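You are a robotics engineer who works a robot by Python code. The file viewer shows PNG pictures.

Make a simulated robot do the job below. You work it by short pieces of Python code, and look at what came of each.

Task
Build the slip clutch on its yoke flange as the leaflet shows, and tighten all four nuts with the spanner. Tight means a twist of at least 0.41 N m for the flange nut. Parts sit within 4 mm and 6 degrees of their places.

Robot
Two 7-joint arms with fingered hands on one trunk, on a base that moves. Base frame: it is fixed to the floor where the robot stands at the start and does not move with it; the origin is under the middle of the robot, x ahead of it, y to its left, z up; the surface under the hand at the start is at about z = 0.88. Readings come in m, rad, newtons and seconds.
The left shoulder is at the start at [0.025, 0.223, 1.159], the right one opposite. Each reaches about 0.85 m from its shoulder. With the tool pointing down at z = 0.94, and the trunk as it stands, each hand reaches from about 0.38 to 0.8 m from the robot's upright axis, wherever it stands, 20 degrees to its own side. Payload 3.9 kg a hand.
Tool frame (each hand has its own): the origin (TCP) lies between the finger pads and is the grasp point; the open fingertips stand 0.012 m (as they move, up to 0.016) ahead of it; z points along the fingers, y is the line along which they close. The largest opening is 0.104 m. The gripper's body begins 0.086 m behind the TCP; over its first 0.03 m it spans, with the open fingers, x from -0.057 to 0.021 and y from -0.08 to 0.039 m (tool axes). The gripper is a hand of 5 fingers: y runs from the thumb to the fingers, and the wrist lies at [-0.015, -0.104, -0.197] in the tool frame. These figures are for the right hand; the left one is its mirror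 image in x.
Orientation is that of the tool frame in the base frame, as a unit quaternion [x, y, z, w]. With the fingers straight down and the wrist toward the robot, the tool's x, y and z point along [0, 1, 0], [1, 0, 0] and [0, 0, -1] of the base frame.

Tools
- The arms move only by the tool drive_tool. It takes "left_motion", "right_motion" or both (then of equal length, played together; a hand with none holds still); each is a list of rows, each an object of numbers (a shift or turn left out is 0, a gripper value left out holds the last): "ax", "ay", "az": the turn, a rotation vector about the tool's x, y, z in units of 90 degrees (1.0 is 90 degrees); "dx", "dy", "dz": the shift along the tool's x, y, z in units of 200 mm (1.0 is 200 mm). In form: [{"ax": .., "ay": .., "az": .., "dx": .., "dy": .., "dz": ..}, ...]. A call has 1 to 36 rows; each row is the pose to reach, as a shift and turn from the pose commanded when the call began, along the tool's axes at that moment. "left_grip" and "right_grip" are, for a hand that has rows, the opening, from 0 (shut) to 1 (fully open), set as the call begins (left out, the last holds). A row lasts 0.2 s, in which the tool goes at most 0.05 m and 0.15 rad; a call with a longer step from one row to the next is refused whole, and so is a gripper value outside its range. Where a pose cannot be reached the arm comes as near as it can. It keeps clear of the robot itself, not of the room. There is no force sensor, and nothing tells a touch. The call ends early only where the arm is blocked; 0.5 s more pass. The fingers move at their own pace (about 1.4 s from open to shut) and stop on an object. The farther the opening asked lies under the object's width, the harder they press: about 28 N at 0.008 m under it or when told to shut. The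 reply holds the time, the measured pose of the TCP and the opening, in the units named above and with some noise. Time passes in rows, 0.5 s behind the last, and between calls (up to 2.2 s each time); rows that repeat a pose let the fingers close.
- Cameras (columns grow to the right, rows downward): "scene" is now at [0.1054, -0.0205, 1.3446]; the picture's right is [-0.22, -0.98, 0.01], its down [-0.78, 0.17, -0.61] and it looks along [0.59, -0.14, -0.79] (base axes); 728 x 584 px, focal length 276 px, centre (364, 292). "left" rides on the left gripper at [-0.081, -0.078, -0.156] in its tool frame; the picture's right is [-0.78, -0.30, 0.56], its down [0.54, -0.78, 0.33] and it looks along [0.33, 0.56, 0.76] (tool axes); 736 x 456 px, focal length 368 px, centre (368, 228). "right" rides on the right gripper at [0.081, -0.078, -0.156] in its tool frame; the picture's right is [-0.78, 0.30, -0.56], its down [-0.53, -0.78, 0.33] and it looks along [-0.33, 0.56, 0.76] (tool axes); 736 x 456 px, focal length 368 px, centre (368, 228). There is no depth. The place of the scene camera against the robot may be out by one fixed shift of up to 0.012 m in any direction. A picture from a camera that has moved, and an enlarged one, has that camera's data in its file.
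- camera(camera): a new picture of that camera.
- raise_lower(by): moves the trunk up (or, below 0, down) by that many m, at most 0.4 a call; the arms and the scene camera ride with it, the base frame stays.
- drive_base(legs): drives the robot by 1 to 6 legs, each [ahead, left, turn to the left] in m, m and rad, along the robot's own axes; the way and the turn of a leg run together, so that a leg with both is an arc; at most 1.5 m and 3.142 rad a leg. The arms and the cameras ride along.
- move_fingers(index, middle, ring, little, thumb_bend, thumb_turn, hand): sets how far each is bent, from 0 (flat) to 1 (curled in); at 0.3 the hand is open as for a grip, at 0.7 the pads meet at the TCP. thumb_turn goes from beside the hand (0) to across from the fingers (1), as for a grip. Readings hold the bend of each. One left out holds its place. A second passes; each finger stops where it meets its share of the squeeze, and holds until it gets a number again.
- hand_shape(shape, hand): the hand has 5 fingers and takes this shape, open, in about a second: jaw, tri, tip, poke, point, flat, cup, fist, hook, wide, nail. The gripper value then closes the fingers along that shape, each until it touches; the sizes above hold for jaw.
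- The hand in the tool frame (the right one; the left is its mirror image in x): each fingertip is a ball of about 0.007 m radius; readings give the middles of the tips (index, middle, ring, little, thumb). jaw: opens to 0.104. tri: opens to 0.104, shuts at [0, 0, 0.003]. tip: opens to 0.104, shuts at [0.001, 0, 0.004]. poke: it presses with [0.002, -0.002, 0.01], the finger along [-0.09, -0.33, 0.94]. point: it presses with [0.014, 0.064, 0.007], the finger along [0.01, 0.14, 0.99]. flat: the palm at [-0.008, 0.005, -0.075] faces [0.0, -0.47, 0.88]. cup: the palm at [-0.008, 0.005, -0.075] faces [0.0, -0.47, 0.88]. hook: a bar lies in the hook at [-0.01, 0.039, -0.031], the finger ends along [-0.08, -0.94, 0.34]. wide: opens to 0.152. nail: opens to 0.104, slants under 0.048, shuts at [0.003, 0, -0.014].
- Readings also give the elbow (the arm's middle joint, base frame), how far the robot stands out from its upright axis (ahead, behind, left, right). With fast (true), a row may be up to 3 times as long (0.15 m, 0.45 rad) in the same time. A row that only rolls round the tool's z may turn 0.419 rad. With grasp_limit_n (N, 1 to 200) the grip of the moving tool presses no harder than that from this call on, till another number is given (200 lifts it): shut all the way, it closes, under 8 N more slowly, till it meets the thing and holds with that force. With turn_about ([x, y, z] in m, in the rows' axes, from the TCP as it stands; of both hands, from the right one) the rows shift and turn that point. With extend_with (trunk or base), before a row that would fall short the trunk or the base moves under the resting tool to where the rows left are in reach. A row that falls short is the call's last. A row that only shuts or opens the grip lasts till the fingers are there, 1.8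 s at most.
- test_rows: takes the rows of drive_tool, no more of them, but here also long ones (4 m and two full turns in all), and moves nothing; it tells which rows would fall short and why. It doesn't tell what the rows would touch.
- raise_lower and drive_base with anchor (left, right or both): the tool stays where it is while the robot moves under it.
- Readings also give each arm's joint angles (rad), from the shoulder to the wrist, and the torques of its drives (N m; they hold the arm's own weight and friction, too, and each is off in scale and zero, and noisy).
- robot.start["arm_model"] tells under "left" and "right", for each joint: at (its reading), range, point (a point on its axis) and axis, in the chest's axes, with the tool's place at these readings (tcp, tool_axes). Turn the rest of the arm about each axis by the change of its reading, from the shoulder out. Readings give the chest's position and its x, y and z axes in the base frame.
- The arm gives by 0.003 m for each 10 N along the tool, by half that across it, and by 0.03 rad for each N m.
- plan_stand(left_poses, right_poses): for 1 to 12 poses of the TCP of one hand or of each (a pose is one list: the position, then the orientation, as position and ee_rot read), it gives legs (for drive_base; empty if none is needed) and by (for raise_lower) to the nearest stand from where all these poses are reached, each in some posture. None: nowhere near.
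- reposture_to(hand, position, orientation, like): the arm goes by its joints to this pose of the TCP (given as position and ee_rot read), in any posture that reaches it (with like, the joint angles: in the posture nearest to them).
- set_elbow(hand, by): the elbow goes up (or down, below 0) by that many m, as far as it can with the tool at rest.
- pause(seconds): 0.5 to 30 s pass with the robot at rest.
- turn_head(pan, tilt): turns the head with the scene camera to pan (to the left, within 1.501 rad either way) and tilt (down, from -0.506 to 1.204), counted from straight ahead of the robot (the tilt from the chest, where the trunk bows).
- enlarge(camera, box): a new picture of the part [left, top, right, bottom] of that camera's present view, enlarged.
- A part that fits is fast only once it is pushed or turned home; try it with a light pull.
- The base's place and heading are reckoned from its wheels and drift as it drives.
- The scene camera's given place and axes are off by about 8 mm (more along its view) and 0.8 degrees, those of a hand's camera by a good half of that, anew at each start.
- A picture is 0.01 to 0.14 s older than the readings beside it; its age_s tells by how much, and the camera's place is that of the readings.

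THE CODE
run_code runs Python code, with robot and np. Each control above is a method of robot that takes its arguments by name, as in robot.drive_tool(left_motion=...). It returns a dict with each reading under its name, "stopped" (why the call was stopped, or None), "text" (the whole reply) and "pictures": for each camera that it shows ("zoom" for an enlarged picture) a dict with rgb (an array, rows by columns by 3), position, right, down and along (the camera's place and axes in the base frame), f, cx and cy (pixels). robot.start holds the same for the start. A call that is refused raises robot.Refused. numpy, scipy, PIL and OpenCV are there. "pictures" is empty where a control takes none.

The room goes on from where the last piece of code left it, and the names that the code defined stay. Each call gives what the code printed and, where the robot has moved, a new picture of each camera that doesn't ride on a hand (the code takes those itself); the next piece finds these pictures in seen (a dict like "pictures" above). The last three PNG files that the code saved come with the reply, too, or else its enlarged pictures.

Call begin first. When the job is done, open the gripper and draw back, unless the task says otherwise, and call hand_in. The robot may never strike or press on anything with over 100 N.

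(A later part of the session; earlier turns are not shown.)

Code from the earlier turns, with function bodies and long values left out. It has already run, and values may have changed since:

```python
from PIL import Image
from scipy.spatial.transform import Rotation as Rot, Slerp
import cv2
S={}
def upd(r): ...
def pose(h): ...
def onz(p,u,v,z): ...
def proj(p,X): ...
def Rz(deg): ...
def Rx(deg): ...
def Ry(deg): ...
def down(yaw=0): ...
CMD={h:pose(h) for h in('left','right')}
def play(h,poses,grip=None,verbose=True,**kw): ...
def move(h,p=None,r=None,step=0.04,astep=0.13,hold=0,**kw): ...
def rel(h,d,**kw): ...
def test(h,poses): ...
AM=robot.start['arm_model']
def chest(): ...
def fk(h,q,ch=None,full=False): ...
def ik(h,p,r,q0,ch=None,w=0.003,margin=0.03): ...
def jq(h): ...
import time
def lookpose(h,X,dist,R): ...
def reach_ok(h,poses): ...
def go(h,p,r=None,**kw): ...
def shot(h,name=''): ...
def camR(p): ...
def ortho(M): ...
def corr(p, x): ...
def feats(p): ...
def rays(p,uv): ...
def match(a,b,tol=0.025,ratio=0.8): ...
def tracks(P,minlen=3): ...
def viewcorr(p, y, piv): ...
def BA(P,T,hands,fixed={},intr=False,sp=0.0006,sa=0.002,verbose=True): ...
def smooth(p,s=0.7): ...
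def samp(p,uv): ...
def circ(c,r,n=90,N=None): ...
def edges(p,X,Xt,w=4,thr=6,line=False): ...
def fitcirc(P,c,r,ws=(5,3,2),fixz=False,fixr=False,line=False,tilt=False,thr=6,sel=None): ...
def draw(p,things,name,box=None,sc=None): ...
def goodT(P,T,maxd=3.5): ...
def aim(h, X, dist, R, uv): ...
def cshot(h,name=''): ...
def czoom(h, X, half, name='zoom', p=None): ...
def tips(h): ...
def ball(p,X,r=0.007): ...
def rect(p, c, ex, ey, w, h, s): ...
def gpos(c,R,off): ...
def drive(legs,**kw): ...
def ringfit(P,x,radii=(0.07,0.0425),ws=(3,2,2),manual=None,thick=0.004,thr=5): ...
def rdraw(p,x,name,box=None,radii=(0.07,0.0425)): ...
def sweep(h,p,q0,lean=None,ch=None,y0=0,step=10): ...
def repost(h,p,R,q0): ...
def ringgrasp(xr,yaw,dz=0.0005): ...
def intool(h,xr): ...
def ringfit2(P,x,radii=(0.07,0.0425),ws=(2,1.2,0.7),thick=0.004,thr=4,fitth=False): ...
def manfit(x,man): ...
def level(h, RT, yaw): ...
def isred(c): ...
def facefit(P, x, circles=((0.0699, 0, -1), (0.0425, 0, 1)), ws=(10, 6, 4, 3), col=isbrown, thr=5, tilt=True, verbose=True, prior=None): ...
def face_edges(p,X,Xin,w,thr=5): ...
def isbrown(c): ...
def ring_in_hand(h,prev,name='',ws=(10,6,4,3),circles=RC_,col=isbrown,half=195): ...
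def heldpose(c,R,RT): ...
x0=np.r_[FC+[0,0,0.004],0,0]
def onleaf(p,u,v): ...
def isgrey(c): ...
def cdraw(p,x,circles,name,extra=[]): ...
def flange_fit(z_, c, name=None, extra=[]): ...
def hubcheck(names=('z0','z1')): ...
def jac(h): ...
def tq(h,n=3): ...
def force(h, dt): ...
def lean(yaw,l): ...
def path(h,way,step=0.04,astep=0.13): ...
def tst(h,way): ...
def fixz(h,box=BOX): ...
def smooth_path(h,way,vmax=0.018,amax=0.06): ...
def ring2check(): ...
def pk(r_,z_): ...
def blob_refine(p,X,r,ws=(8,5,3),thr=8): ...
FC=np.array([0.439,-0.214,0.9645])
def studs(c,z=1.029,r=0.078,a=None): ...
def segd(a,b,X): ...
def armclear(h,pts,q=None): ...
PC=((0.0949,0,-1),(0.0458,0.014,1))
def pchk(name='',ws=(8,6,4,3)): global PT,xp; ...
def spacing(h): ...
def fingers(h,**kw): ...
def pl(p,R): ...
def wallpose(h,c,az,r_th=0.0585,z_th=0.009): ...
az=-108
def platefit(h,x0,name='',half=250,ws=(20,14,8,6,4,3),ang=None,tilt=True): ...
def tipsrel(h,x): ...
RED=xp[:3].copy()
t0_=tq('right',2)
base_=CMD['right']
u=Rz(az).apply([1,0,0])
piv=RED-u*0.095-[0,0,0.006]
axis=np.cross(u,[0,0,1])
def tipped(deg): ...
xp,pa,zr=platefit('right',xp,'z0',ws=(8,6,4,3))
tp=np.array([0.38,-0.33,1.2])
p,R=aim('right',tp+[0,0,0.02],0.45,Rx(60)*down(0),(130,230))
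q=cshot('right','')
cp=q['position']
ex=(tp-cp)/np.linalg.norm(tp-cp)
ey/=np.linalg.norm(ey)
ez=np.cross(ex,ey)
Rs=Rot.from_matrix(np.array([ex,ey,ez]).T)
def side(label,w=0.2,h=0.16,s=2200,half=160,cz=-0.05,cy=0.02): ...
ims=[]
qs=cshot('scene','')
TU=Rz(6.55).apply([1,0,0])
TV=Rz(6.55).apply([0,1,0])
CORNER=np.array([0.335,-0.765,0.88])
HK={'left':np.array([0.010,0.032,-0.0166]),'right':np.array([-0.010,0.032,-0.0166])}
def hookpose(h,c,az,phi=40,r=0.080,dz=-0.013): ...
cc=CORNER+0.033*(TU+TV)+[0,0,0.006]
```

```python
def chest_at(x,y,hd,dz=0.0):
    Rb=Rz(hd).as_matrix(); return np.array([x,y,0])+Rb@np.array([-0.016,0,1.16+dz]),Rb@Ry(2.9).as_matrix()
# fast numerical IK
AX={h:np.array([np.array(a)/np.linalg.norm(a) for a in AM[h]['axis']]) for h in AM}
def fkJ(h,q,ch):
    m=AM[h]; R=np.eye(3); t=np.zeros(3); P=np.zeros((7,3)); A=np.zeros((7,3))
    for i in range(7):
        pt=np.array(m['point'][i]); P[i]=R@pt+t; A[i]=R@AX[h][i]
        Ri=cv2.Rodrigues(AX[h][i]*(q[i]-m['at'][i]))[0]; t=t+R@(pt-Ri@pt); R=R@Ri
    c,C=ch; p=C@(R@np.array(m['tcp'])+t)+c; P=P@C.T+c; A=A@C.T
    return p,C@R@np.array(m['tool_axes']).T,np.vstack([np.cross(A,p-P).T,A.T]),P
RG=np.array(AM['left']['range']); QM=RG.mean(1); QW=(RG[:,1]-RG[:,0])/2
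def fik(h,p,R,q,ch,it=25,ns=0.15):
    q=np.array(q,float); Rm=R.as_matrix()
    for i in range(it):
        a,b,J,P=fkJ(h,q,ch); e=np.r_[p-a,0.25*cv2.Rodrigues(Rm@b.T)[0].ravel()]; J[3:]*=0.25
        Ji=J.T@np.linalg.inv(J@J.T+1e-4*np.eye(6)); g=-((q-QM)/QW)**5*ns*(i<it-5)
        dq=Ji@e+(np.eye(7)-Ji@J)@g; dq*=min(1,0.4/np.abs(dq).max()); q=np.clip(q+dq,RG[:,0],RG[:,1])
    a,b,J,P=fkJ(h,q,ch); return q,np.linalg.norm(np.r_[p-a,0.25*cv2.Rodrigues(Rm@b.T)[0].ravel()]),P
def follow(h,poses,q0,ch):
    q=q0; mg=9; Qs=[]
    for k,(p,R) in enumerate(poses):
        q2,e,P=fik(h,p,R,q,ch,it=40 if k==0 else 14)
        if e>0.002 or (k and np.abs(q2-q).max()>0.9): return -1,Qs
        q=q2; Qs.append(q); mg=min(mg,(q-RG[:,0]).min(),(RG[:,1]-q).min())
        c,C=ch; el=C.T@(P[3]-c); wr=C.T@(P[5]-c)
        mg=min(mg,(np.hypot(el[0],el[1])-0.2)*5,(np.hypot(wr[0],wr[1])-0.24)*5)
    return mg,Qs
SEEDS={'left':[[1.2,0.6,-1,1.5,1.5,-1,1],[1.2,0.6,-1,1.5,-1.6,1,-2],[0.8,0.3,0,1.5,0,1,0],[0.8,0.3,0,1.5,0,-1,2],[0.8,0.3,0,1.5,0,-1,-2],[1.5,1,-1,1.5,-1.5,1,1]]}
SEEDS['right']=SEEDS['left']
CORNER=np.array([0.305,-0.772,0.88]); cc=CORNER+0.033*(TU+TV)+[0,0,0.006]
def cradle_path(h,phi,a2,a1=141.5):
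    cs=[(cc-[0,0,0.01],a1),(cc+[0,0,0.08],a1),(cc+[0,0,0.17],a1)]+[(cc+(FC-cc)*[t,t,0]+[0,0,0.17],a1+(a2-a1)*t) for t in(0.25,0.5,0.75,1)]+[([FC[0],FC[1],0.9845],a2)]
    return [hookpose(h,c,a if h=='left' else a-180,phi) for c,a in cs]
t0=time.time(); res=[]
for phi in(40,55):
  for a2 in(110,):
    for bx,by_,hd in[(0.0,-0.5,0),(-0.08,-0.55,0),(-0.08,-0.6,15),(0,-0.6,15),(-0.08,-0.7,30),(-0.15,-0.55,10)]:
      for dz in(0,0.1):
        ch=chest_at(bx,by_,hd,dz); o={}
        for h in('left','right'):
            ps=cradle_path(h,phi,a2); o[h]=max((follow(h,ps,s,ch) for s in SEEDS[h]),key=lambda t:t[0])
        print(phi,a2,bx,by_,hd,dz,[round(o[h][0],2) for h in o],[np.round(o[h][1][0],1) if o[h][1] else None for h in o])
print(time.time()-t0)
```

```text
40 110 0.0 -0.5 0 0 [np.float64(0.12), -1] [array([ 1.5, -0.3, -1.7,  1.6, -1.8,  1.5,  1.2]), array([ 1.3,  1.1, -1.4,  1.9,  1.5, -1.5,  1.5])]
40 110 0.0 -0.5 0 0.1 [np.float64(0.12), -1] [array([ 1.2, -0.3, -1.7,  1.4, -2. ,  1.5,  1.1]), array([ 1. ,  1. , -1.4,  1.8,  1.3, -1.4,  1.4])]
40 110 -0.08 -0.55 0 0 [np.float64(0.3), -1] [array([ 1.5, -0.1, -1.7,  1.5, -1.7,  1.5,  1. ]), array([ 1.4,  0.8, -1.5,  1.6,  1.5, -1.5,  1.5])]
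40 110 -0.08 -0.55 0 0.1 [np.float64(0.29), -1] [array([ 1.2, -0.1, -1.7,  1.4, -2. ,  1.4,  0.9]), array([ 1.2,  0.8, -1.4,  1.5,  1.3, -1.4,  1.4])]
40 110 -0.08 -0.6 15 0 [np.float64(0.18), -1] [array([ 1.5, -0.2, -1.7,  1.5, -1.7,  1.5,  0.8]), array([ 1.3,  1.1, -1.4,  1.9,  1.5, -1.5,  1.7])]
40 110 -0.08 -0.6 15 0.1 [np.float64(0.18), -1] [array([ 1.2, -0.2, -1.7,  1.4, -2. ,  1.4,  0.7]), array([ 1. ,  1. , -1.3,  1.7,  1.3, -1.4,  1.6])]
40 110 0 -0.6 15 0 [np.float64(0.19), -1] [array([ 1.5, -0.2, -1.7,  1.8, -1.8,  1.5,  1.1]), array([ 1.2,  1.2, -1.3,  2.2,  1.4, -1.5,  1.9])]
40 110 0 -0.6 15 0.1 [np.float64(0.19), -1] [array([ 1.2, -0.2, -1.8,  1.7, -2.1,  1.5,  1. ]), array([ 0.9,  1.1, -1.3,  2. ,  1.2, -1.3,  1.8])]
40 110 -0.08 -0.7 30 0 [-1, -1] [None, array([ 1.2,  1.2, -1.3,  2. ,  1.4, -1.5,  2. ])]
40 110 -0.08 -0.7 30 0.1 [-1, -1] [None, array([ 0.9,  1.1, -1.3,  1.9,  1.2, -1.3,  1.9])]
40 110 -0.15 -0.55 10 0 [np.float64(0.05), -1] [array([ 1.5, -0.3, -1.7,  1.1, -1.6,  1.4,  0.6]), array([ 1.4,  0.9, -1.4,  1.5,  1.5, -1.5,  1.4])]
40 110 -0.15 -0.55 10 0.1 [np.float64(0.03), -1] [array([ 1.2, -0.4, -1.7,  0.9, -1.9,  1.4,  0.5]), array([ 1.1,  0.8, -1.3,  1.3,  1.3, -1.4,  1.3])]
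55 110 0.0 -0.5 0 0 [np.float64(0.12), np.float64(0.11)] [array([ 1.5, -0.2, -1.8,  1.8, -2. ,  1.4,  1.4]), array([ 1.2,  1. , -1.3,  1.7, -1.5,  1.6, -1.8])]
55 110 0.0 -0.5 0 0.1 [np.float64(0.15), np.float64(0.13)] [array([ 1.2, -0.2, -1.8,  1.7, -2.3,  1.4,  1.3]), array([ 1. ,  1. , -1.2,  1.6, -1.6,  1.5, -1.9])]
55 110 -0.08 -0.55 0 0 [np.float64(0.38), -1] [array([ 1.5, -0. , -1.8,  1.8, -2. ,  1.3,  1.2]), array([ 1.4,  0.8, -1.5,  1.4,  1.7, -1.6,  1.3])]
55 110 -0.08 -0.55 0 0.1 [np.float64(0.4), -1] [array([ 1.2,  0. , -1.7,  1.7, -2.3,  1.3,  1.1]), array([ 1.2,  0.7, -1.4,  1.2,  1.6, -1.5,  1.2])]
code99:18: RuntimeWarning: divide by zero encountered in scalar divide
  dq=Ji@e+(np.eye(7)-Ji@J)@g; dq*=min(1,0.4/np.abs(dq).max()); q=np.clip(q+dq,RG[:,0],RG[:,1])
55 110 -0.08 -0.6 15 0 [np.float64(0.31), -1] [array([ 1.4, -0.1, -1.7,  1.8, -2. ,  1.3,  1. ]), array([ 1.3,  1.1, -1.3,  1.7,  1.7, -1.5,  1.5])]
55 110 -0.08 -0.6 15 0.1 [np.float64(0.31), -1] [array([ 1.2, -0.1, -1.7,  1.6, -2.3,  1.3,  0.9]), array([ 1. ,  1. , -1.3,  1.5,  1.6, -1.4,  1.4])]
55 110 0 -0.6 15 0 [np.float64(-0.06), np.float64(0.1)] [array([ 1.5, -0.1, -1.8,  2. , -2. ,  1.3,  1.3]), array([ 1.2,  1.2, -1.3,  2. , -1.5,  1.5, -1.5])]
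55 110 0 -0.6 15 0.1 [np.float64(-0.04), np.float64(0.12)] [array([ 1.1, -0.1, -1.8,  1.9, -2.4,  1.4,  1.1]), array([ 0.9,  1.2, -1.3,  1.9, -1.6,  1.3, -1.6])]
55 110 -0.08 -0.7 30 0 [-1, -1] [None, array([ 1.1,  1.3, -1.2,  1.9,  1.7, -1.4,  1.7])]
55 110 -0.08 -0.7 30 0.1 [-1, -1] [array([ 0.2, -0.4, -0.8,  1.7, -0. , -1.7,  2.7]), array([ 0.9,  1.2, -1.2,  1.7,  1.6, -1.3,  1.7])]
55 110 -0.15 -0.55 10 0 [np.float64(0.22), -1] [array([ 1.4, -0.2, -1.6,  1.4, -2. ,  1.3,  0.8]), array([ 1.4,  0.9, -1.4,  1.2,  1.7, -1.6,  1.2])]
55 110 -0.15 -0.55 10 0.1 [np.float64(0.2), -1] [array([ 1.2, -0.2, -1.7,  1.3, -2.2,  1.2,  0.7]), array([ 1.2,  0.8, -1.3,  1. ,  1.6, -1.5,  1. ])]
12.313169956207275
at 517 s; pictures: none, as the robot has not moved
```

```python
go('left',[0.33,-0.22,1.2],down(0))
go('right',[0.40,-0.62,1.15],down(0),grip=0.42)
CV=[]
for R,d in[(down(-20),0.36),(Ry(10)*down(-70),0.36)]:
    p,R=lookpose('right',CORNER+[0.03,0.03,0],d,R)
    if go('right',p,R): CV.append(czoom('right',CORNER+[0.03,0.03,0],170,''))
for i,z_ in enumerate(CV):
    im=rect(z_,CORNER,-TV,-TU,0.16,0.16,4000); cv2.drawMarker(im,(320,320),(255,0,0),cv2.MARKER_CROSS,640,1); Image.fromarray(im).save(f'z{i}.png')
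```

```text
left at [ 0.3297 -0.2199  1.1989] err mm [-0.3  0.1 -1.1] deg [-0.2 -0.1 -0.1] w 0.0399 t 521.1
right at [ 0.3993 -0.618   1.1493] err mm [-0.7  2.  -0.7] deg [ 0.2 -0.2 -0. ] w 0.0429 t 524.6
NOT OK: right hand would fall short: row 3, 4, 5, 6 (row 3: joint 4 at its end (1 is at the shoulder); short by 0.037 m and 0.052 rad; the last pose is in reach with the trunk moved by -0.1 m; with extend_with the robot looks for a place from which the rows are in reach)
NOT OK: right hand would fall short: row 9, 10 (row 9: joint 4 at its end (1 is at the shoulder); short by 0.01 m and 0.052 rad; the last pose is in reach with the trunk moved by -0.05 m; with extend_with the robot looks for a place from which the rows are in reach)
at 525 s; pictures: scene
```

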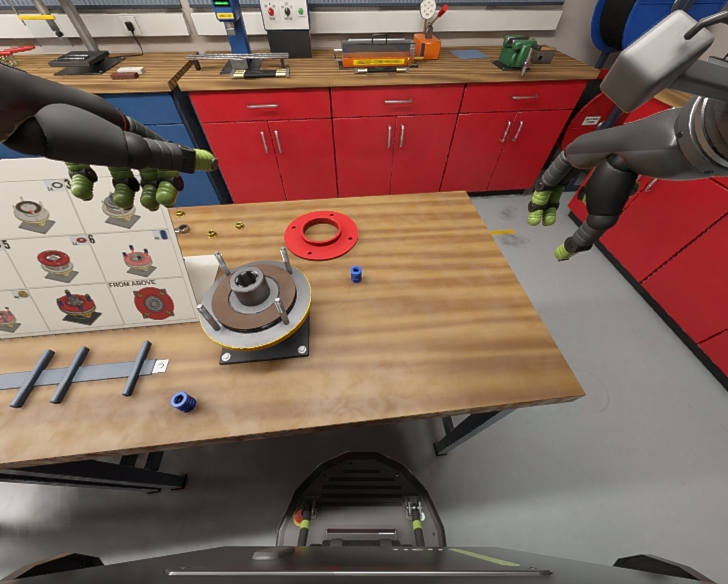

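```python
Rd=down(10)
go('right',[0.66,-0.35,1.05],Rd); go('right',[0.69,-0.30,0.96],Rd)
xp,pa,zr=platefit('right',np.r_[0.708,-0.289,0.8866,0,0],'z0',ang=74,ws=(30,20,14,8,6,4,3),tilt=False); print(S['right_fingertips'])
pg=np.array([xp[0],xp[1],0.896])
tst('right',[(pg+[0,0,0.04],Rd),(pg,Rd),([0.72,-0.40,0.896],Rd),([0.70,-0.55,0.896],Rd),([0.50,-0.63,0.896],Rd)])
```

```text
right at [ 0.6614 -0.3482  1.049 ] err mm [ 1.4  1.8 -1. ] deg [ 0.  -0.2 -0.3] w 0.0429 t 527.8
right at [ 0.6904 -0.3004  0.961 ] err mm [ 0.4 -0.4  1. ] deg [-0.1  0.1 -0. ] w 0.0429 t 529.0
fit [ 0.7079 -0.2931  0.888 ] tilt deg [-0. -0.] res 0.23 248
  holes at [74.25, 74.5]
[[0.0087, 0.029, 0.0044], [-0.0091, 0.0295, 0.004], [-0.0248, -0.0068, -0.055], [-0.0368, -0.0085, -0.0614], [0.0001, -0.0293, 0.0028]]
right 11 every row is in reach
at 529 s; pictures: scene, z0.png
```

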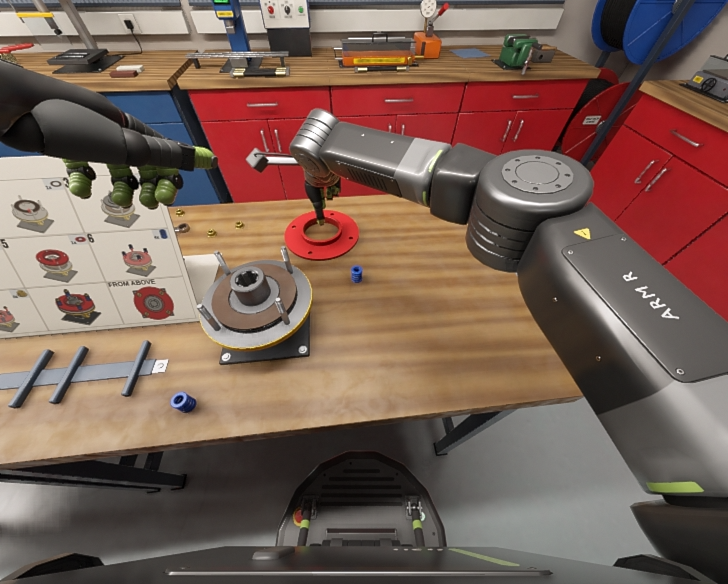

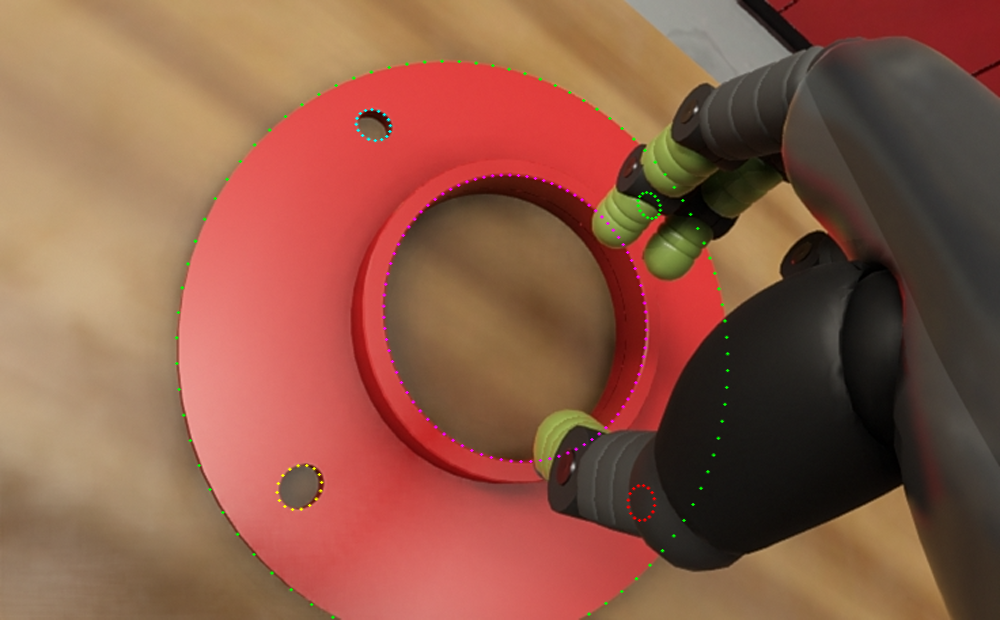

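```python
go('right',pg+[0,-0.001,0.03],step=0.02); go('right',pg+[0,-0.001,0],step=0.008); t0_=tq('right',2)
move('right',[0.72,-0.36,0.896],step=0.008); print(force('right',tq('right',2)-t0_))
xp,pa,zr=platefit('right',np.r_[0.718,-0.345,0.8866,0,0],'z0',ang=74,ws=(40,30,20,14,8,6,4,3),tilt=False); print(xp[:3]-pose('right')[0])
```

```text
right at [ 0.7088 -0.2926  0.926 ] err mm [0.9 1.5 0. ] deg [-0.1  0.2  0.1] w 0.0429 t 529.9
right at [ 0.7085 -0.2912  0.8995] err mm [0.6 2.9 3.5] deg [-0.2 -0.6 -0. ] w 0.0426 t 531.1
right at [ 0.72   -0.3546  0.9007] err mm [0.  5.4 4.7] deg [ 0.2 -0.8  0.4] w 0.0409 t 533.8
[0.8495 6.8226 1.3205]
fit [ 0.7112 -0.3296  0.8962] tilt deg [-0. -0.] res 0.68 112
  holes at []
[-0.0093  0.0254 -0.0044]
at 534 s; pictures: scene, z0.png
```

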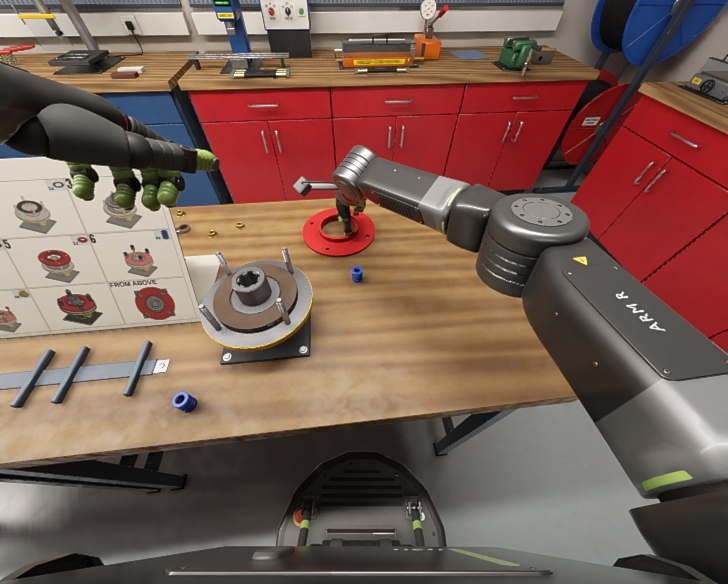

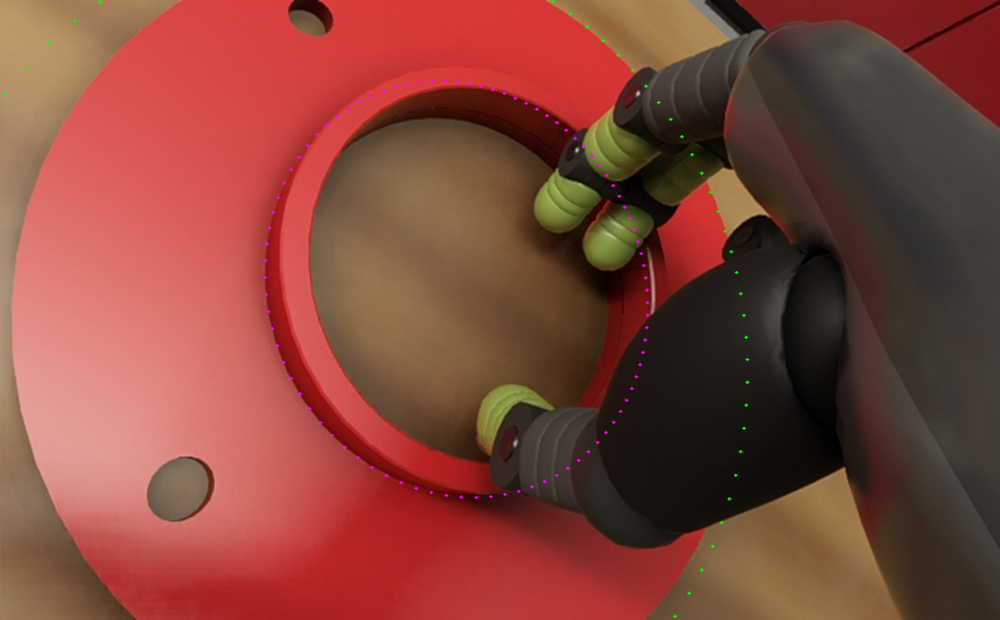

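```python
import inspect
print(pose('right'), pose('left'))
P=cshot('scene','a.png') if False else None
r=robot.camera(camera='scene')
from PIL import Image
Image.fromarray(r['pictures']['scene']['rgb']).save('a.png')
r=robot.camera(camera='right')
Image.fromarray(r['pictures']['right']['rgb']).save('b.png')
r=robot.camera(camera='left')
Image.fromarray(r['pictures']['left']['rgb']).save('c.png')
print(r['text'])
```

```text
(array([ 0.7205, -0.355 ,  0.9006]), Rotation.from_matrix(array([[-0.176 ,  0.9843,  0.0113],
                            [ 0.9844,  0.176 ,  0.001 ],
                            [-0.001 ,  0.0113, -0.9999]]))) (array([ 0.331 , -0.2164,  1.1977]), Rotation.from_matrix(array([[ 0.0028,  1.    , -0.0028],
                            [ 1.    , -0.0028, -0.0057],
                            [-0.0057, -0.0028, -1.    ]])))
taken
at 534 s; pictures: a.png, b.png, c.png
```

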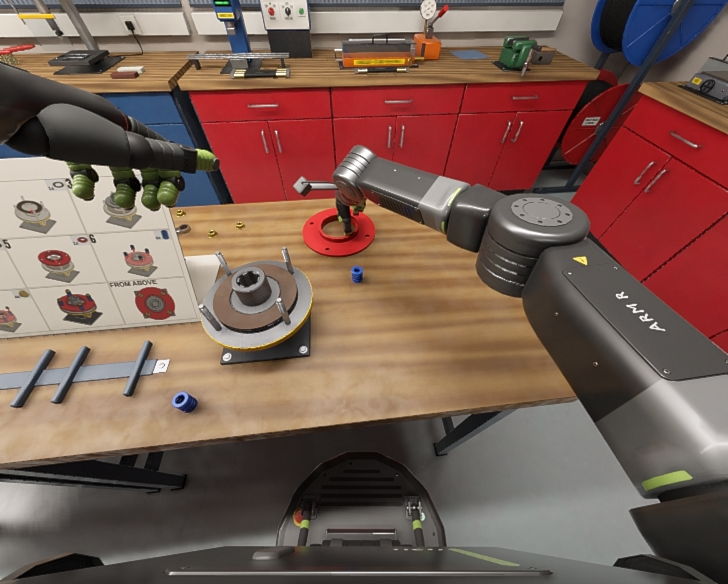

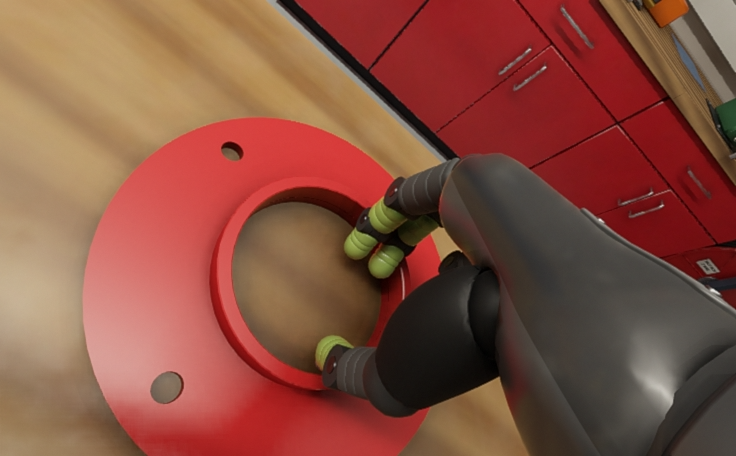

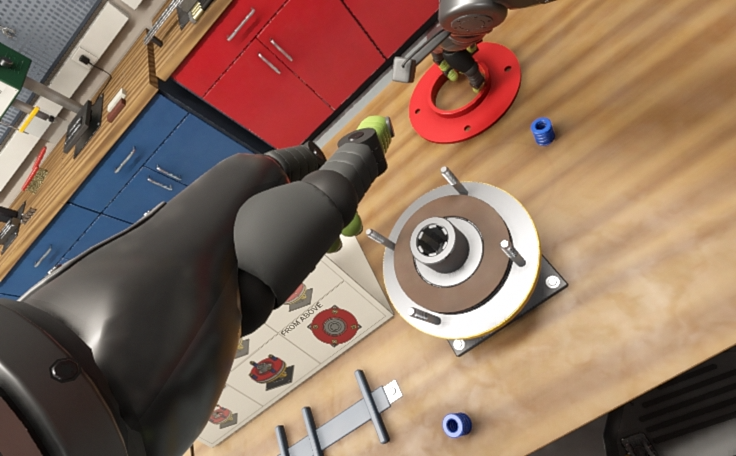

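```python
print(CMD['right'])
R=CMD['right'][1]
move('right',[0.73,-0.42,0.896],R,step=0.008)
move('right',[0.71,-0.57,0.896],R,step=0.008)
r=robot.camera(camera='right')
Image.fromarray(r['pictures']['right']['rgb']).save('b.png')
```

```text
(array([ 0.72 , -0.36 ,  0.896]), Rotation.from_matrix(array([[-0.1736,  0.9848, -0.    ],
                            [ 0.9848,  0.1736,  0.    ],
                            [ 0.    , -0.    , -1.    ]])))
right at [ 0.7295 -0.414   0.9   ] err mm [-0.5  6.   4. ] deg [ 0.2 -0.6  0.6] w 0.0383 t 536.4
right at [ 0.7098 -0.564   0.902 ] err mm [-0.2  6.   6. ] deg [ 0.3 -0.9  0.3] w 0.0458 t 540.6
at 541 s; pictures: scene, b.png
```

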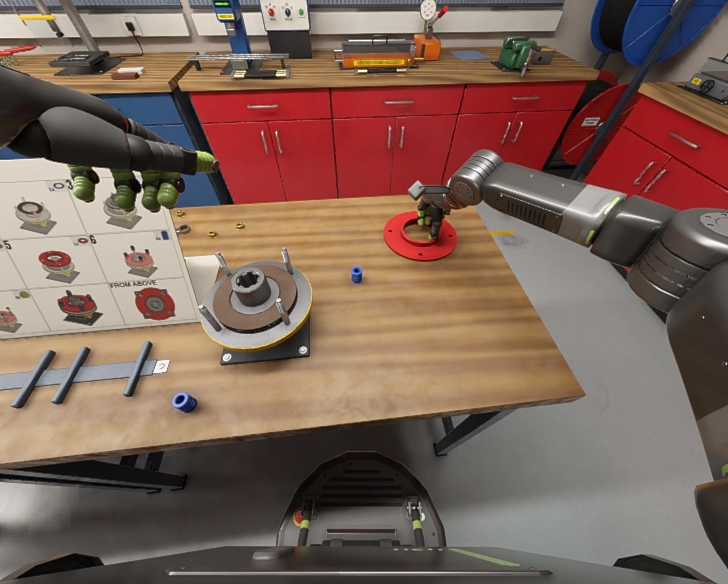

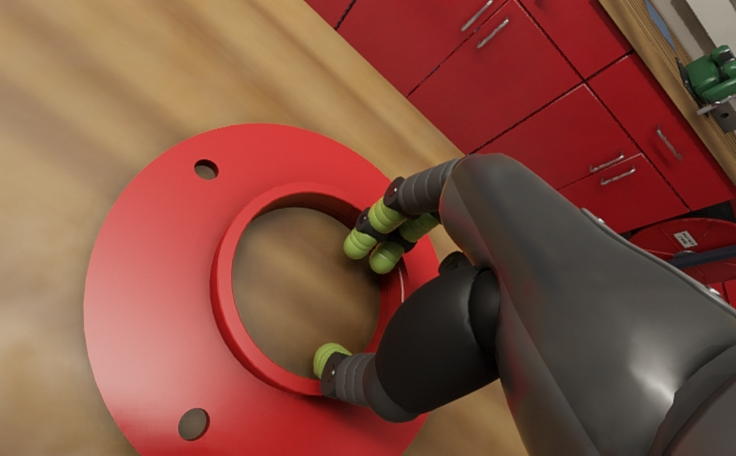

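```python
move('right',[0.50,-0.62,0.896],R,step=0.008)
x,a,z_=platefit('right',np.array([0.52,-0.605,0.8866,0,0]),'b',half=300,ws=(40,30,20,14,8,6,4,3),ang=80,tilt=False)
print(x,a)
print(tips('right'))
```

```text
right at [ 0.5016 -0.6194  0.8987] err mm [1.6 0.6 2.7] deg [ 0.  -0.2  0.1] w 0.0428 t 546.3
fit [ 0.4937 -0.6066  0.8985] tilt deg [-0.  0.] res 0.99 116
  holes at []
[ 0.4937 -0.6066  0.8985 -0.      0.    ] None
[[ 0.5286 -0.6058  0.8944]
 [ 0.5316 -0.6219  0.8946]
 [ 0.4992 -0.6454  0.9536]
 [ 0.4995 -0.6571  0.9601]
 [ 0.4723 -0.6245  0.8955]]
at 546 s; pictures: scene, b.png
```

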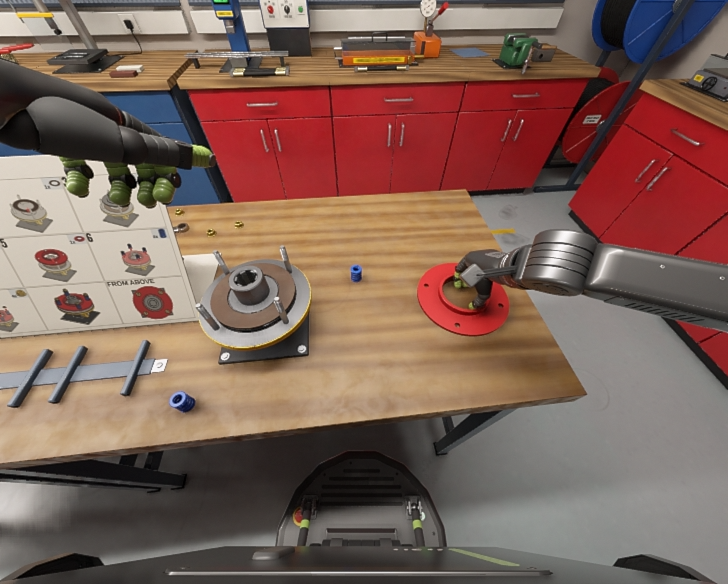

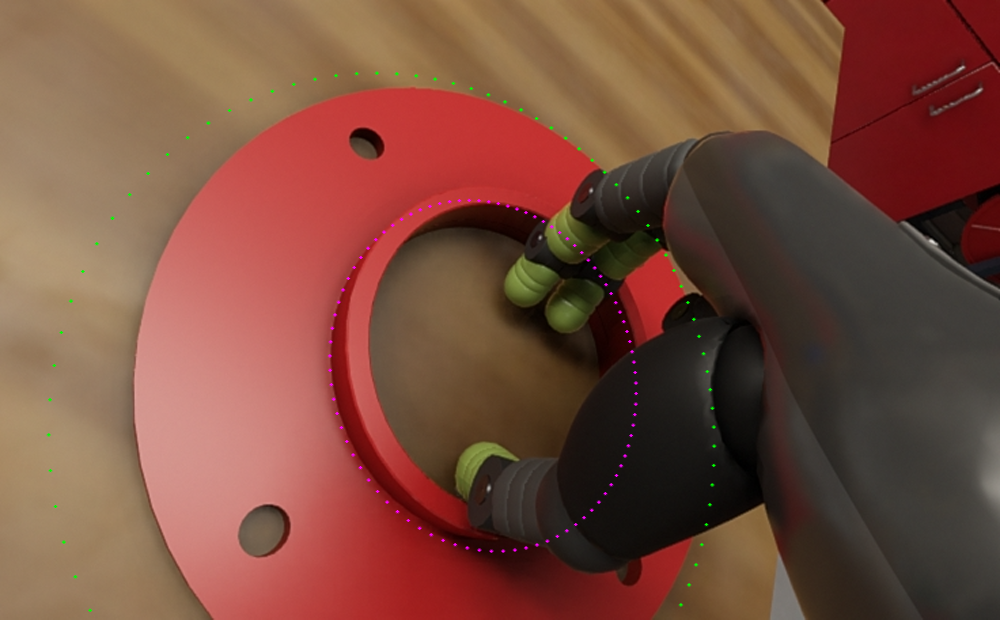

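```python
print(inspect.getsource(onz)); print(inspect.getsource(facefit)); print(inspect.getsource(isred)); print(PC)
move('right',[0.505,-0.61,0.93],R,step=0.008)
move('right',[0.505,-0.63,1.0],R,step=0.03)
import cv2
def redinit(P,z=0.8866,near=None,rad=0.095):
    im=P['rgb'].astype(float); m=((im[...,0]>im[...,1]*1.6)&(im[...,0]>60)).astype(np.uint8)
    m=cv2.morphologyEx(m,cv2.MORPH_OPEN,np.ones((3,3),np.uint8))
    cs,_=cv2.findContours(m,cv2.RETR_EXTERNAL,cv2.CHAIN_APPROX_NONE)
    U=np.vstack([c[:,0] for c in cs if len(c)>100]).astype(float); H,W=m.shape
    U=U[(U[:,0]>2)&(U[:,0]<W-3)&(U[:,1]>2)&(U[:,1]<H-3)]
    X=np.array([onz(P,u,z) for u in U[::2]])[:,:2]
    X=X[np.linalg.norm(X-near[:2],axis=1)<0.16]
    best=(0,None)
    for dx in np.arange(-0.05,0.05,0.002):
        for dy in np.arange(-0.05,0.05,0.002):
            c=near[:2]+[dx,dy]; n=(np.abs(np.linalg.norm(X-c,axis=1)-rad)<0.0025).sum()
            if n>best[0]: best=(n,c)
    return np.r_[best[1],z,0,0]
P=cshot('right'); x0=redinit(P,near=np.array([0.51,-0.6])); print(x0)
x,a,z_=platefit('right',x0,'b',half=250,ws=(8,6,4,3),ang=80,tilt=False); print(x,a)
```

```text
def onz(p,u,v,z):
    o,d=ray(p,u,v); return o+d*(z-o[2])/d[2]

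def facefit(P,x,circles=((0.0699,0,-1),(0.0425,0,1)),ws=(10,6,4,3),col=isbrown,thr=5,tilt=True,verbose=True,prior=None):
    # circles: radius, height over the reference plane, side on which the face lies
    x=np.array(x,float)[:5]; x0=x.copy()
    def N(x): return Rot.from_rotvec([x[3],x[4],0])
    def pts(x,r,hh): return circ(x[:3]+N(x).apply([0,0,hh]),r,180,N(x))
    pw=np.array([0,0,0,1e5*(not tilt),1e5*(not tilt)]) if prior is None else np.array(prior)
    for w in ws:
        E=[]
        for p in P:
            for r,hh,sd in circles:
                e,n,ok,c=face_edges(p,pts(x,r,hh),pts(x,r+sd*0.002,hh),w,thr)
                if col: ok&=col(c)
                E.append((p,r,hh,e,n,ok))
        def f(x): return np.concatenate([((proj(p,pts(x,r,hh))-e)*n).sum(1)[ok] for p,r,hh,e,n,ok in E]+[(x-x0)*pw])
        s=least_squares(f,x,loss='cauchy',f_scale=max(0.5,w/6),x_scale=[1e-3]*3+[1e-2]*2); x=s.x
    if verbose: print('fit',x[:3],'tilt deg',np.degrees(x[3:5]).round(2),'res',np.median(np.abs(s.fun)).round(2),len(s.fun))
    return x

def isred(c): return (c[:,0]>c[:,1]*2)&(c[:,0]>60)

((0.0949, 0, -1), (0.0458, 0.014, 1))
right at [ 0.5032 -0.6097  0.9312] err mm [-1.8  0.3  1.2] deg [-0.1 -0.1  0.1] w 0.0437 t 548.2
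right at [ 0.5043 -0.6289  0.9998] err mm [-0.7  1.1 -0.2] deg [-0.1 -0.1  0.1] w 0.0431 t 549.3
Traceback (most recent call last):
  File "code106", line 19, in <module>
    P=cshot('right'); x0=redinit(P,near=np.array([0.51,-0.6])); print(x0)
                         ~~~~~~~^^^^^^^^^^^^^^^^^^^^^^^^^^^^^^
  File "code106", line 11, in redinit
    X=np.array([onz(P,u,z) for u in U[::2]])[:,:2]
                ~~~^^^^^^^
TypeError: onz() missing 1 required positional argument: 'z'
at 549 s; pictures: scene
```

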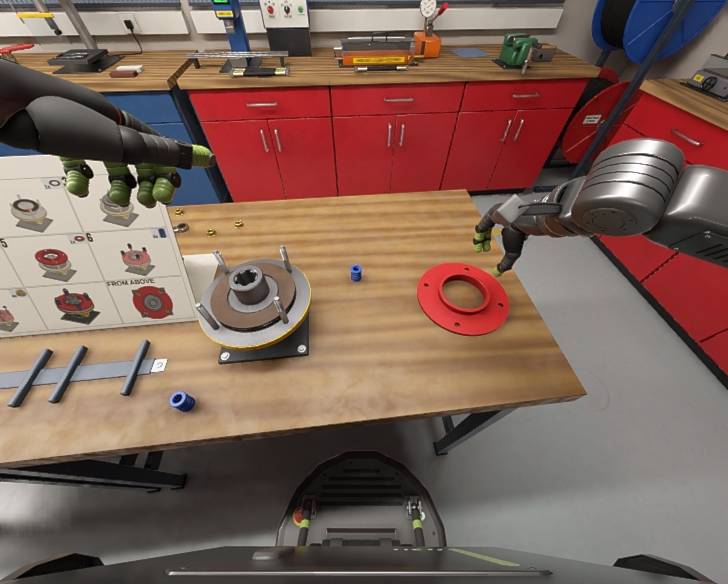

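```python
def redinit(P,z=0.8866,near=None,rad=0.095):
    im=P['rgb'].astype(float); m=((im[...,0]>im[...,1]*1.6)&(im[...,0]>60)).astype(np.uint8)
    m=cv2.morphologyEx(m,cv2.MORPH_OPEN,np.ones((3,3),np.uint8))
    cs,_=cv2.findContours(m,cv2.RETR_EXTERNAL,cv2.CHAIN_APPROX_NONE)
    U=np.vstack([c[:,0] for c in cs if len(c)>100]).astype(float); H,W=m.shape
    U=U[(U[:,0]>2)&(U[:,0]<W-3)&(U[:,1]>2)&(U[:,1]<H-3)]
    X=np.array([onz(P,u[0],u[1],z) for u in U[::2]])[:,:2]
    X=X[np.linalg.norm(X-near[:2],axis=1)<0.16]
    best=(0,None)
    for dx in np.arange(-0.05,0.05,0.002):
        for dy in np.arange(-0.05,0.05,0.002):
            c=near[:2]+[dx,dy]; n=(np.abs(np.linalg.norm(X-c,axis=1)-rad)<0.0025).sum()
            if n>best[0]: best=(n,c)
    return np.r_[best[1],z,0,0]
P=cshot('right'); x0=redinit(P,near=np.array([0.51,-0.6])); print(x0)
x,a,z_=platefit('right',x0,'b',half=250,ws=(8,6,4,3),ang=80,tilt=False); print(x,a)
print(CORNER,TU,TV,HK)
```

```text
[ 0.506  -0.612   0.8866  0.      0.    ]
fit [ 0.506  -0.612   0.8865] tilt deg [-0.  0.] res 0.24 252
  holes at []
[ 0.506  -0.612   0.8865 -0.      0.    ] None
[ 0.305 -0.772  0.88 ] [0.9935 0.1141 0.    ] [-0.1141  0.9935  0.    ] {'left': array([ 0.01  ,  0.032 , -0.0166]), 'right': array([-0.01  ,  0.032 , -0.0166])}
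at 549 s; pictures: b.png
```

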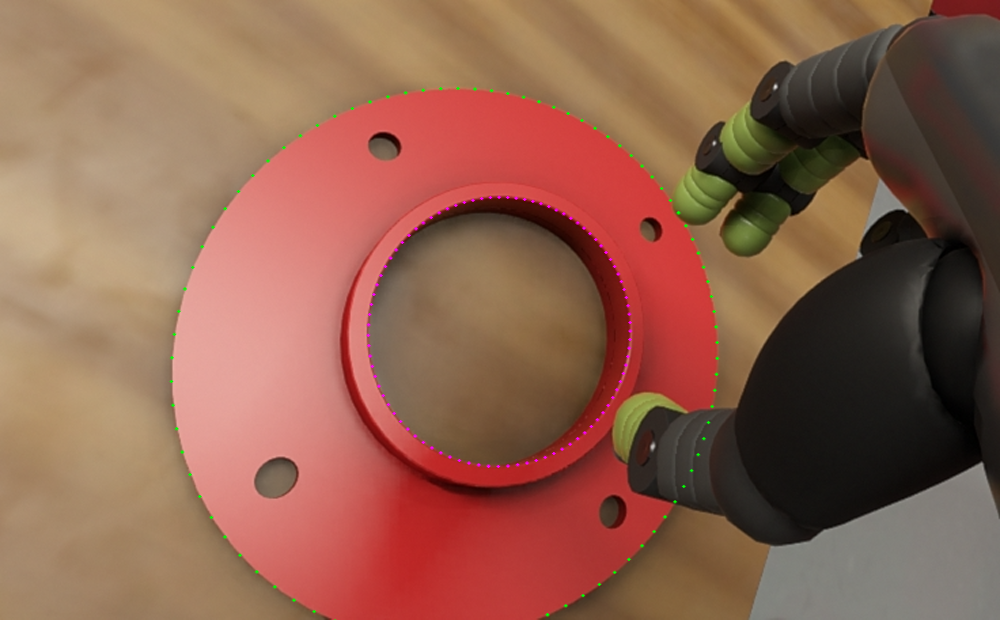

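```python
def holeang(P,x,verbose=True):
    # rectify the bolt circle, find non-red gaps
    N=Rot.from_rotvec([x[3],x[4],0])
    t=np.radians(np.arange(0,360,0.25)); X=x[:3]+N.apply(np.c_[np.cos(t),np.sin(t),0*t]*0.078); u=proj(P,X); c=samp(P,u)
    H,W=P['rgb'].shape[:2]
    ins=(u[:,0]>2)&(u[:,0]<W-3)&(u[:,1]>2)&(u[:,1]<H-3)
    g=np.linalg.norm(np.roll(c,1,0)-np.roll(c,-1,0),axis=1)*ins
    red=(c[:,0]>c[:,1]*1.3)&ins
    sc=np.zeros(1440)
    gm=np.maximum(np.maximum(np.roll(g,1),g),np.roll(g,-1))
    sc=np.minimum(np.roll(gm,16),np.roll(gm,-16))+0.2*(np.roll(g,16)+np.roll(g,-16))
    sc*=np.roll(red,23)&np.roll(red,-23)
    tot=np.minimum(sc,60).reshape(4,360).sum(0); i0=tot.argmax(); A=[]
    for k in range(4):
        idx=(i0+360*k+np.arange(-8,9))%1440; j=sc[idx].argmax()
        if sc[idx][j]>15: A.append((i0+j-8)/4)
    if verbose: print('holes',A)
    return np.median(A) if A else None
print(holeang(z_,x))
for u in [(384,146),(651,229),(612,511),(276,477)]:
    X=onz(z_,u[0]*0.736,u[1]*0.736,0.8865)-x[:3]; print(np.degrees(np.arctan2(X[1],X[0]))%90,np.linalg.norm(X))
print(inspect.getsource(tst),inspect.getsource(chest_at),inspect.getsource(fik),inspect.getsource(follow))
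print(S.keys())
```

```text
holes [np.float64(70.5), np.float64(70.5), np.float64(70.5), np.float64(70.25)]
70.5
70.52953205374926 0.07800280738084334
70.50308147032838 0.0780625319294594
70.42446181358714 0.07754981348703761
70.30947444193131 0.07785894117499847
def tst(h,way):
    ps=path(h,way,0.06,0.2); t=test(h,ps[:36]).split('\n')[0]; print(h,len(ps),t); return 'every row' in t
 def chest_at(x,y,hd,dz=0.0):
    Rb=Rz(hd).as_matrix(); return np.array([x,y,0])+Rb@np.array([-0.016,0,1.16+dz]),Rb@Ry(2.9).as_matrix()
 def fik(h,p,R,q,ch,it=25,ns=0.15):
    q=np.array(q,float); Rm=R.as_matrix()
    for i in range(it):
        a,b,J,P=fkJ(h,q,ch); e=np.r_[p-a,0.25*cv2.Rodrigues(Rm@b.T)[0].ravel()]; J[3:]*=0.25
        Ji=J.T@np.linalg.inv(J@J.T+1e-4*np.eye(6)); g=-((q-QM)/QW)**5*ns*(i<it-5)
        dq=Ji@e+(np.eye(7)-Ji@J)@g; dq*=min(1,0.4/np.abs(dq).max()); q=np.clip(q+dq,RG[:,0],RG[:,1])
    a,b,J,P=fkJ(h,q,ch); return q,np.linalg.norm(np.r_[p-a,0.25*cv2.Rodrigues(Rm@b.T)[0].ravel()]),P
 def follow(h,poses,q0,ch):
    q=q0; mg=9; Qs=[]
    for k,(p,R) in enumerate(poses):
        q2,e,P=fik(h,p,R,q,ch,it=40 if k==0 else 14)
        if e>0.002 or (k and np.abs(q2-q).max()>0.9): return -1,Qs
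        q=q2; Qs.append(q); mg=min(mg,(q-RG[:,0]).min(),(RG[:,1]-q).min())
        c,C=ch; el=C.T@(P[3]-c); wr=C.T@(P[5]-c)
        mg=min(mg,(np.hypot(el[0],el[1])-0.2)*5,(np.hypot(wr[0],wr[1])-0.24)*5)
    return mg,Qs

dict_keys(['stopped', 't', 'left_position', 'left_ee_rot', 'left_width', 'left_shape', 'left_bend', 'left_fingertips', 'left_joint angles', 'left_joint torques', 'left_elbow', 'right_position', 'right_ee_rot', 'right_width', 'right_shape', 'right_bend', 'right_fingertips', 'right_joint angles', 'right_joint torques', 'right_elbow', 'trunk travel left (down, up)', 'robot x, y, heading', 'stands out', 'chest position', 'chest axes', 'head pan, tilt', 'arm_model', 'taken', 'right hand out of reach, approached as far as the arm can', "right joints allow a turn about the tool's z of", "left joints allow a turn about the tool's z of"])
at 549 s; pictures: none, as the robot has not moved
```

```python
print(S['stands out'],S['chest position'],S['chest axes'],S['trunk travel left (down, up)'],S['robot x, y, heading'])
print(jq('left'),jq('right')); print(RG)
def cradle_poses(h,c,hd,phi=40):
    az=hd+(90 if h=='left' else -90); c=np.array(c)
    ps=[hookpose(h,c+[0,0,0.15],az,phi,r=0.15),hookpose(h,c+[0,0,0.07],az,phi,r=0.15),hookpose(h,c,az,phi,r=0.15,dz=-0.025),hookpose(h,c,az,phi,r=0.11,dz=-0.025),hookpose(h,c,az,phi,dz=-0.025)]
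    ps+=[hookpose(h,c+[0,0,z],az,phi) for z in (0,0.05,0.1,0.15,0.2)]
    return ps
rng=np.random.default_rng(0)
for D in (0.44,0.48,0.52):
  for dz in (0,0.08):
    ch=chest_at(0,0,0,dz)
    for h in ('left','right'):
        res=[]
        for k in range(25):
            q0=RG[:,0]+rng.random(7)*(RG[:,1]-RG[:,0]) if k>1 else np.array([[1.5,-0.1,-1.7,1.5,-1.7,1.5,1.0],[1.4,0.8,-1.5,1.6,1.5,-1.5,1.5]][k])
            mg,Qs=follow(h,cradle_poses(h,[D,0,0.8866],0),q0,ch)
            if mg>0: res.append((round(mg,2),np.round(Qs[5],2).tolist()))
        res.sort(reverse=True); print(D,dz,h,res[:3])
```

```text
[0.522, 0.376, 0.554, 0.575] [0.0306, -0.4014, 1.1721] [[0.9991, 0.0006, -0.0418], [-0.0006, 1.0, 0.0002], [0.0418, -0.0002, 0.9991]] [-0.289, 0.103] [0.0497, -0.3999, -0.006]
[ 2.365  0.991 -1.332  2.367  1.852 -1.751  1.408] [ 1.695  1.122 -1.569  2.149  1.133 -1.203  0.937]
[[-1.1519  2.9671]
 [-0.4014  2.5656]
 [-2.5656  2.5656]
 [ 0.0349  2.5133]
 [-2.8623  2.8623]
 [-2.0071  2.0071]
 [-3.002   3.002 ]]
0.44 0 left [(np.float64(0.42), [1.62, 0.51, -1.75, 1.74, -1.59, 1.34, -0.34]), (np.float64(0.42), [1.62, 0.51, -1.75, 1.74, -1.59, 1.34, -0.34]), (np.float64(0.42), [1.61, 0.51, -1.74, 1.74, -1.59, 1.35, -0.34])]
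0.44 0 right [(np.float64(0.42), [1.6, 0.51, -1.73, 1.74, -1.6, 1.36, -0.34]), (np.float64(0.41), [1.59, 0.52, -1.72, 1.74, -1.6, 1.37, -0.34]), (np.float64(0.39), [1.58, 0.52, -1.71, 1.74, -1.61, 1.37, -0.34])]
0.44 0.08 left [(np.float64(0.49), [1.42, 0.49, -1.74, 1.66, -1.76, 1.28, -0.36]), (np.float64(0.49), [1.4, 0.49, -1.71, 1.66, -1.77, 1.3, -0.36]), (np.float64(0.49), [1.4, 0.49, -1.71, 1.66, -1.77, 1.3, -0.36])]
0.44 0.08 right [(np.float64(0.49), [1.43, 0.49, -1.75, 1.66, -1.75, 1.27, -0.36]), (np.float64(0.49), [1.4, 0.49, -1.71, 1.66, -1.77, 1.3, -0.37]), (np.float64(0.48), [1.43, 0.49, -1.75, 1.66, -1.75, 1.27, -0.36])]
0.48 0 left [(np.float64(0.4), [1.59, 0.46, -1.71, 1.57, -1.57, 1.37, -0.46]), (np.float64(0.4), [1.59, 0.46, -1.71, 1.57, -1.58, 1.37, -0.46]), (np.float64(0.4), [1.59, 0.46, -1.72, 1.57, -1.57, 1.37, -0.46])]
0.48 0 right [(np.float64(0.4), [1.6, 0.46, -1.72, 1.57, -1.57, 1.36, -0.46]), (np.float64(0.4), [1.59, 0.46, -1.71, 1.57, -1.57, 1.37, -0.46]), (np.float64(0.4), [1.59, 0.46, -1.71, 1.57, -1.57, 1.37, -0.46])]
0.48 0.08 left [(np.float64(0.48), [1.42, 0.43, -1.71, 1.48, -1.72, 1.29, -0.49]), (np.float64(0.48), [1.42, 0.43, -1.72, 1.48, -1.71, 1.28, -0.49]), (np.float64(0.48), [1.41, 0.43, -1.7, 1.48, -1.72, 1.3, -0.49])]
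0.48 0.08 right [(np.float64(0.48), [1.41, 0.43, -1.7, 1.49, -1.72, 1.29, -0.49]), (np.float64(0.44), [1.39, 0.44, -1.68, 1.49, -1.74, 1.31, -0.49]), (np.float64(0.42), [1.39, 0.44, -1.67, 1.49, -1.74, 1.31, -0.49])]
0.52 0 left [(np.float64(0.38), [1.59, 0.39, -1.71, 1.37, -1.54, 1.38, -0.59]), (np.float64(0.38), [1.59, 0.39, -1.71, 1.37, -1.54, 1.37, -0.59]), (np.float64(0.35), [1.53, 0.39, -1.61, 1.37, 1.53, -1.44, 2.55])]
0.52 0 right [(np.float64(0.38), [1.59, 0.39, -1.71, 1.37, -1.54, 1.38, -0.59]), (np.float64(0.38), [1.58, 0.39, -1.69, 1.37, -1.55, 1.38, -0.59]), (np.float64(0.35), [1.54, 0.4, -1.64, 1.37, 1.55, -1.42, 2.55])]
0.52 0.08 left [(np.float64(0.46), [1.42, 0.36, -1.7, 1.28, -1.66, 1.29, -0.62]), (np.float64(0.46), [1.41, 0.36, -1.68, 1.28, -1.68, 1.3, -0.62]), (np.float64(0.46), [1.41, 0.36, -1.68, 1.28, -1.68, 1.3, -0.63])]
0.52 0.08 right [(np.float64(0.47), [1.43, 0.36, -1.71, 1.29, -1.66, 1.28, -0.62]), (np.float64(0.46), [1.41, 0.36, -1.68, 1.29, -1.68, 1.3, -0.63]), (np.float64(0.46), [1.41, 0.36, -1.69, 1.29, -1.68, 1.3, -0.63])]
at 549 s; pictures: none, as the robot has not moved
```

```python
go('right',[0.46,-0.60,1.10],down(10))
upd(robot.turn_head(pan=-1.5,tilt=0.75))
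r=robot.camera(camera='scene'); Image.fromarray(r['pictures']['scene']['rgb']).save('a.png')
P=r['pictures']['scene']
print(P['position'])
```

```text
right at [ 0.4584 -0.5978  1.1004] err mm [-1.6  2.2  0.4] deg [-0.1 -0.1  0.1] w 0.0431 t 550.5
[ 0.0655 -0.4996  1.3738]
at 552 s; pictures: scene, a.png
```

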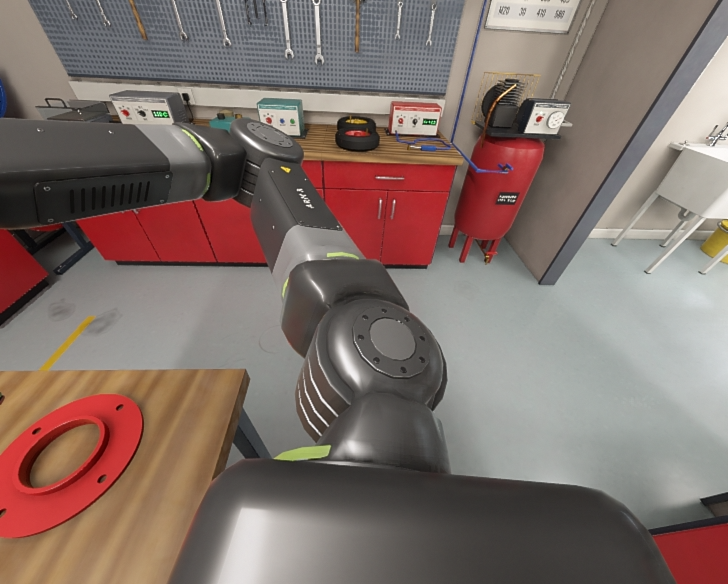

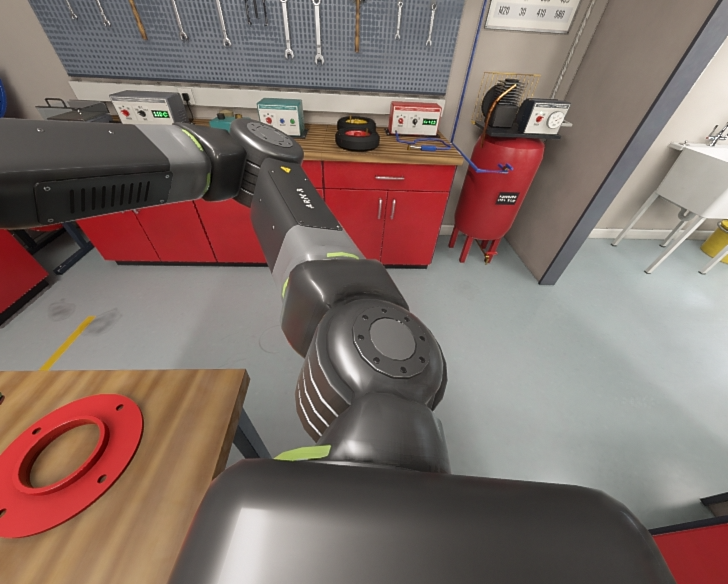

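```python
upd(robot.turn_head(pan=0,tilt=0.87))
def legto(x,y,hd=None,frm=None):
    bx,by,bh=frm or S['robot x, y, heading']; d=Rz(-np.degrees(bh)).apply([x-bx,y-by,0])
    return [float(d[0]),float(d[1]),0.0]
def goto(x,y):
    return drive([legto(x,y)])
def turnto(hd):
    d=np.radians(hd)-S['robot x, y, heading'][2]; d=(d+np.pi)%(2*np.pi)-np.pi
    return drive([[0,0,float(d)]])
goto(-0.02,-0.40); goto(-0.02,-1.13); turnto(51.5); goto(0.025,-1.125)
print(pose('left')[0],pose('right')[0])
```

```text
drive None [-0.0192, -0.4005, -0.003] 556.1
drive None [-0.0139, -1.1291, -0.002] 560.4
drive None [-0.013, -1.1356, 0.906] 563.0
drive None [0.0243, -1.12, 0.905] 564.5
[ 0.0585 -0.7868  1.1984] [ 0.4336 -0.9216  1.0998]
at 564 s; pictures: scene
```

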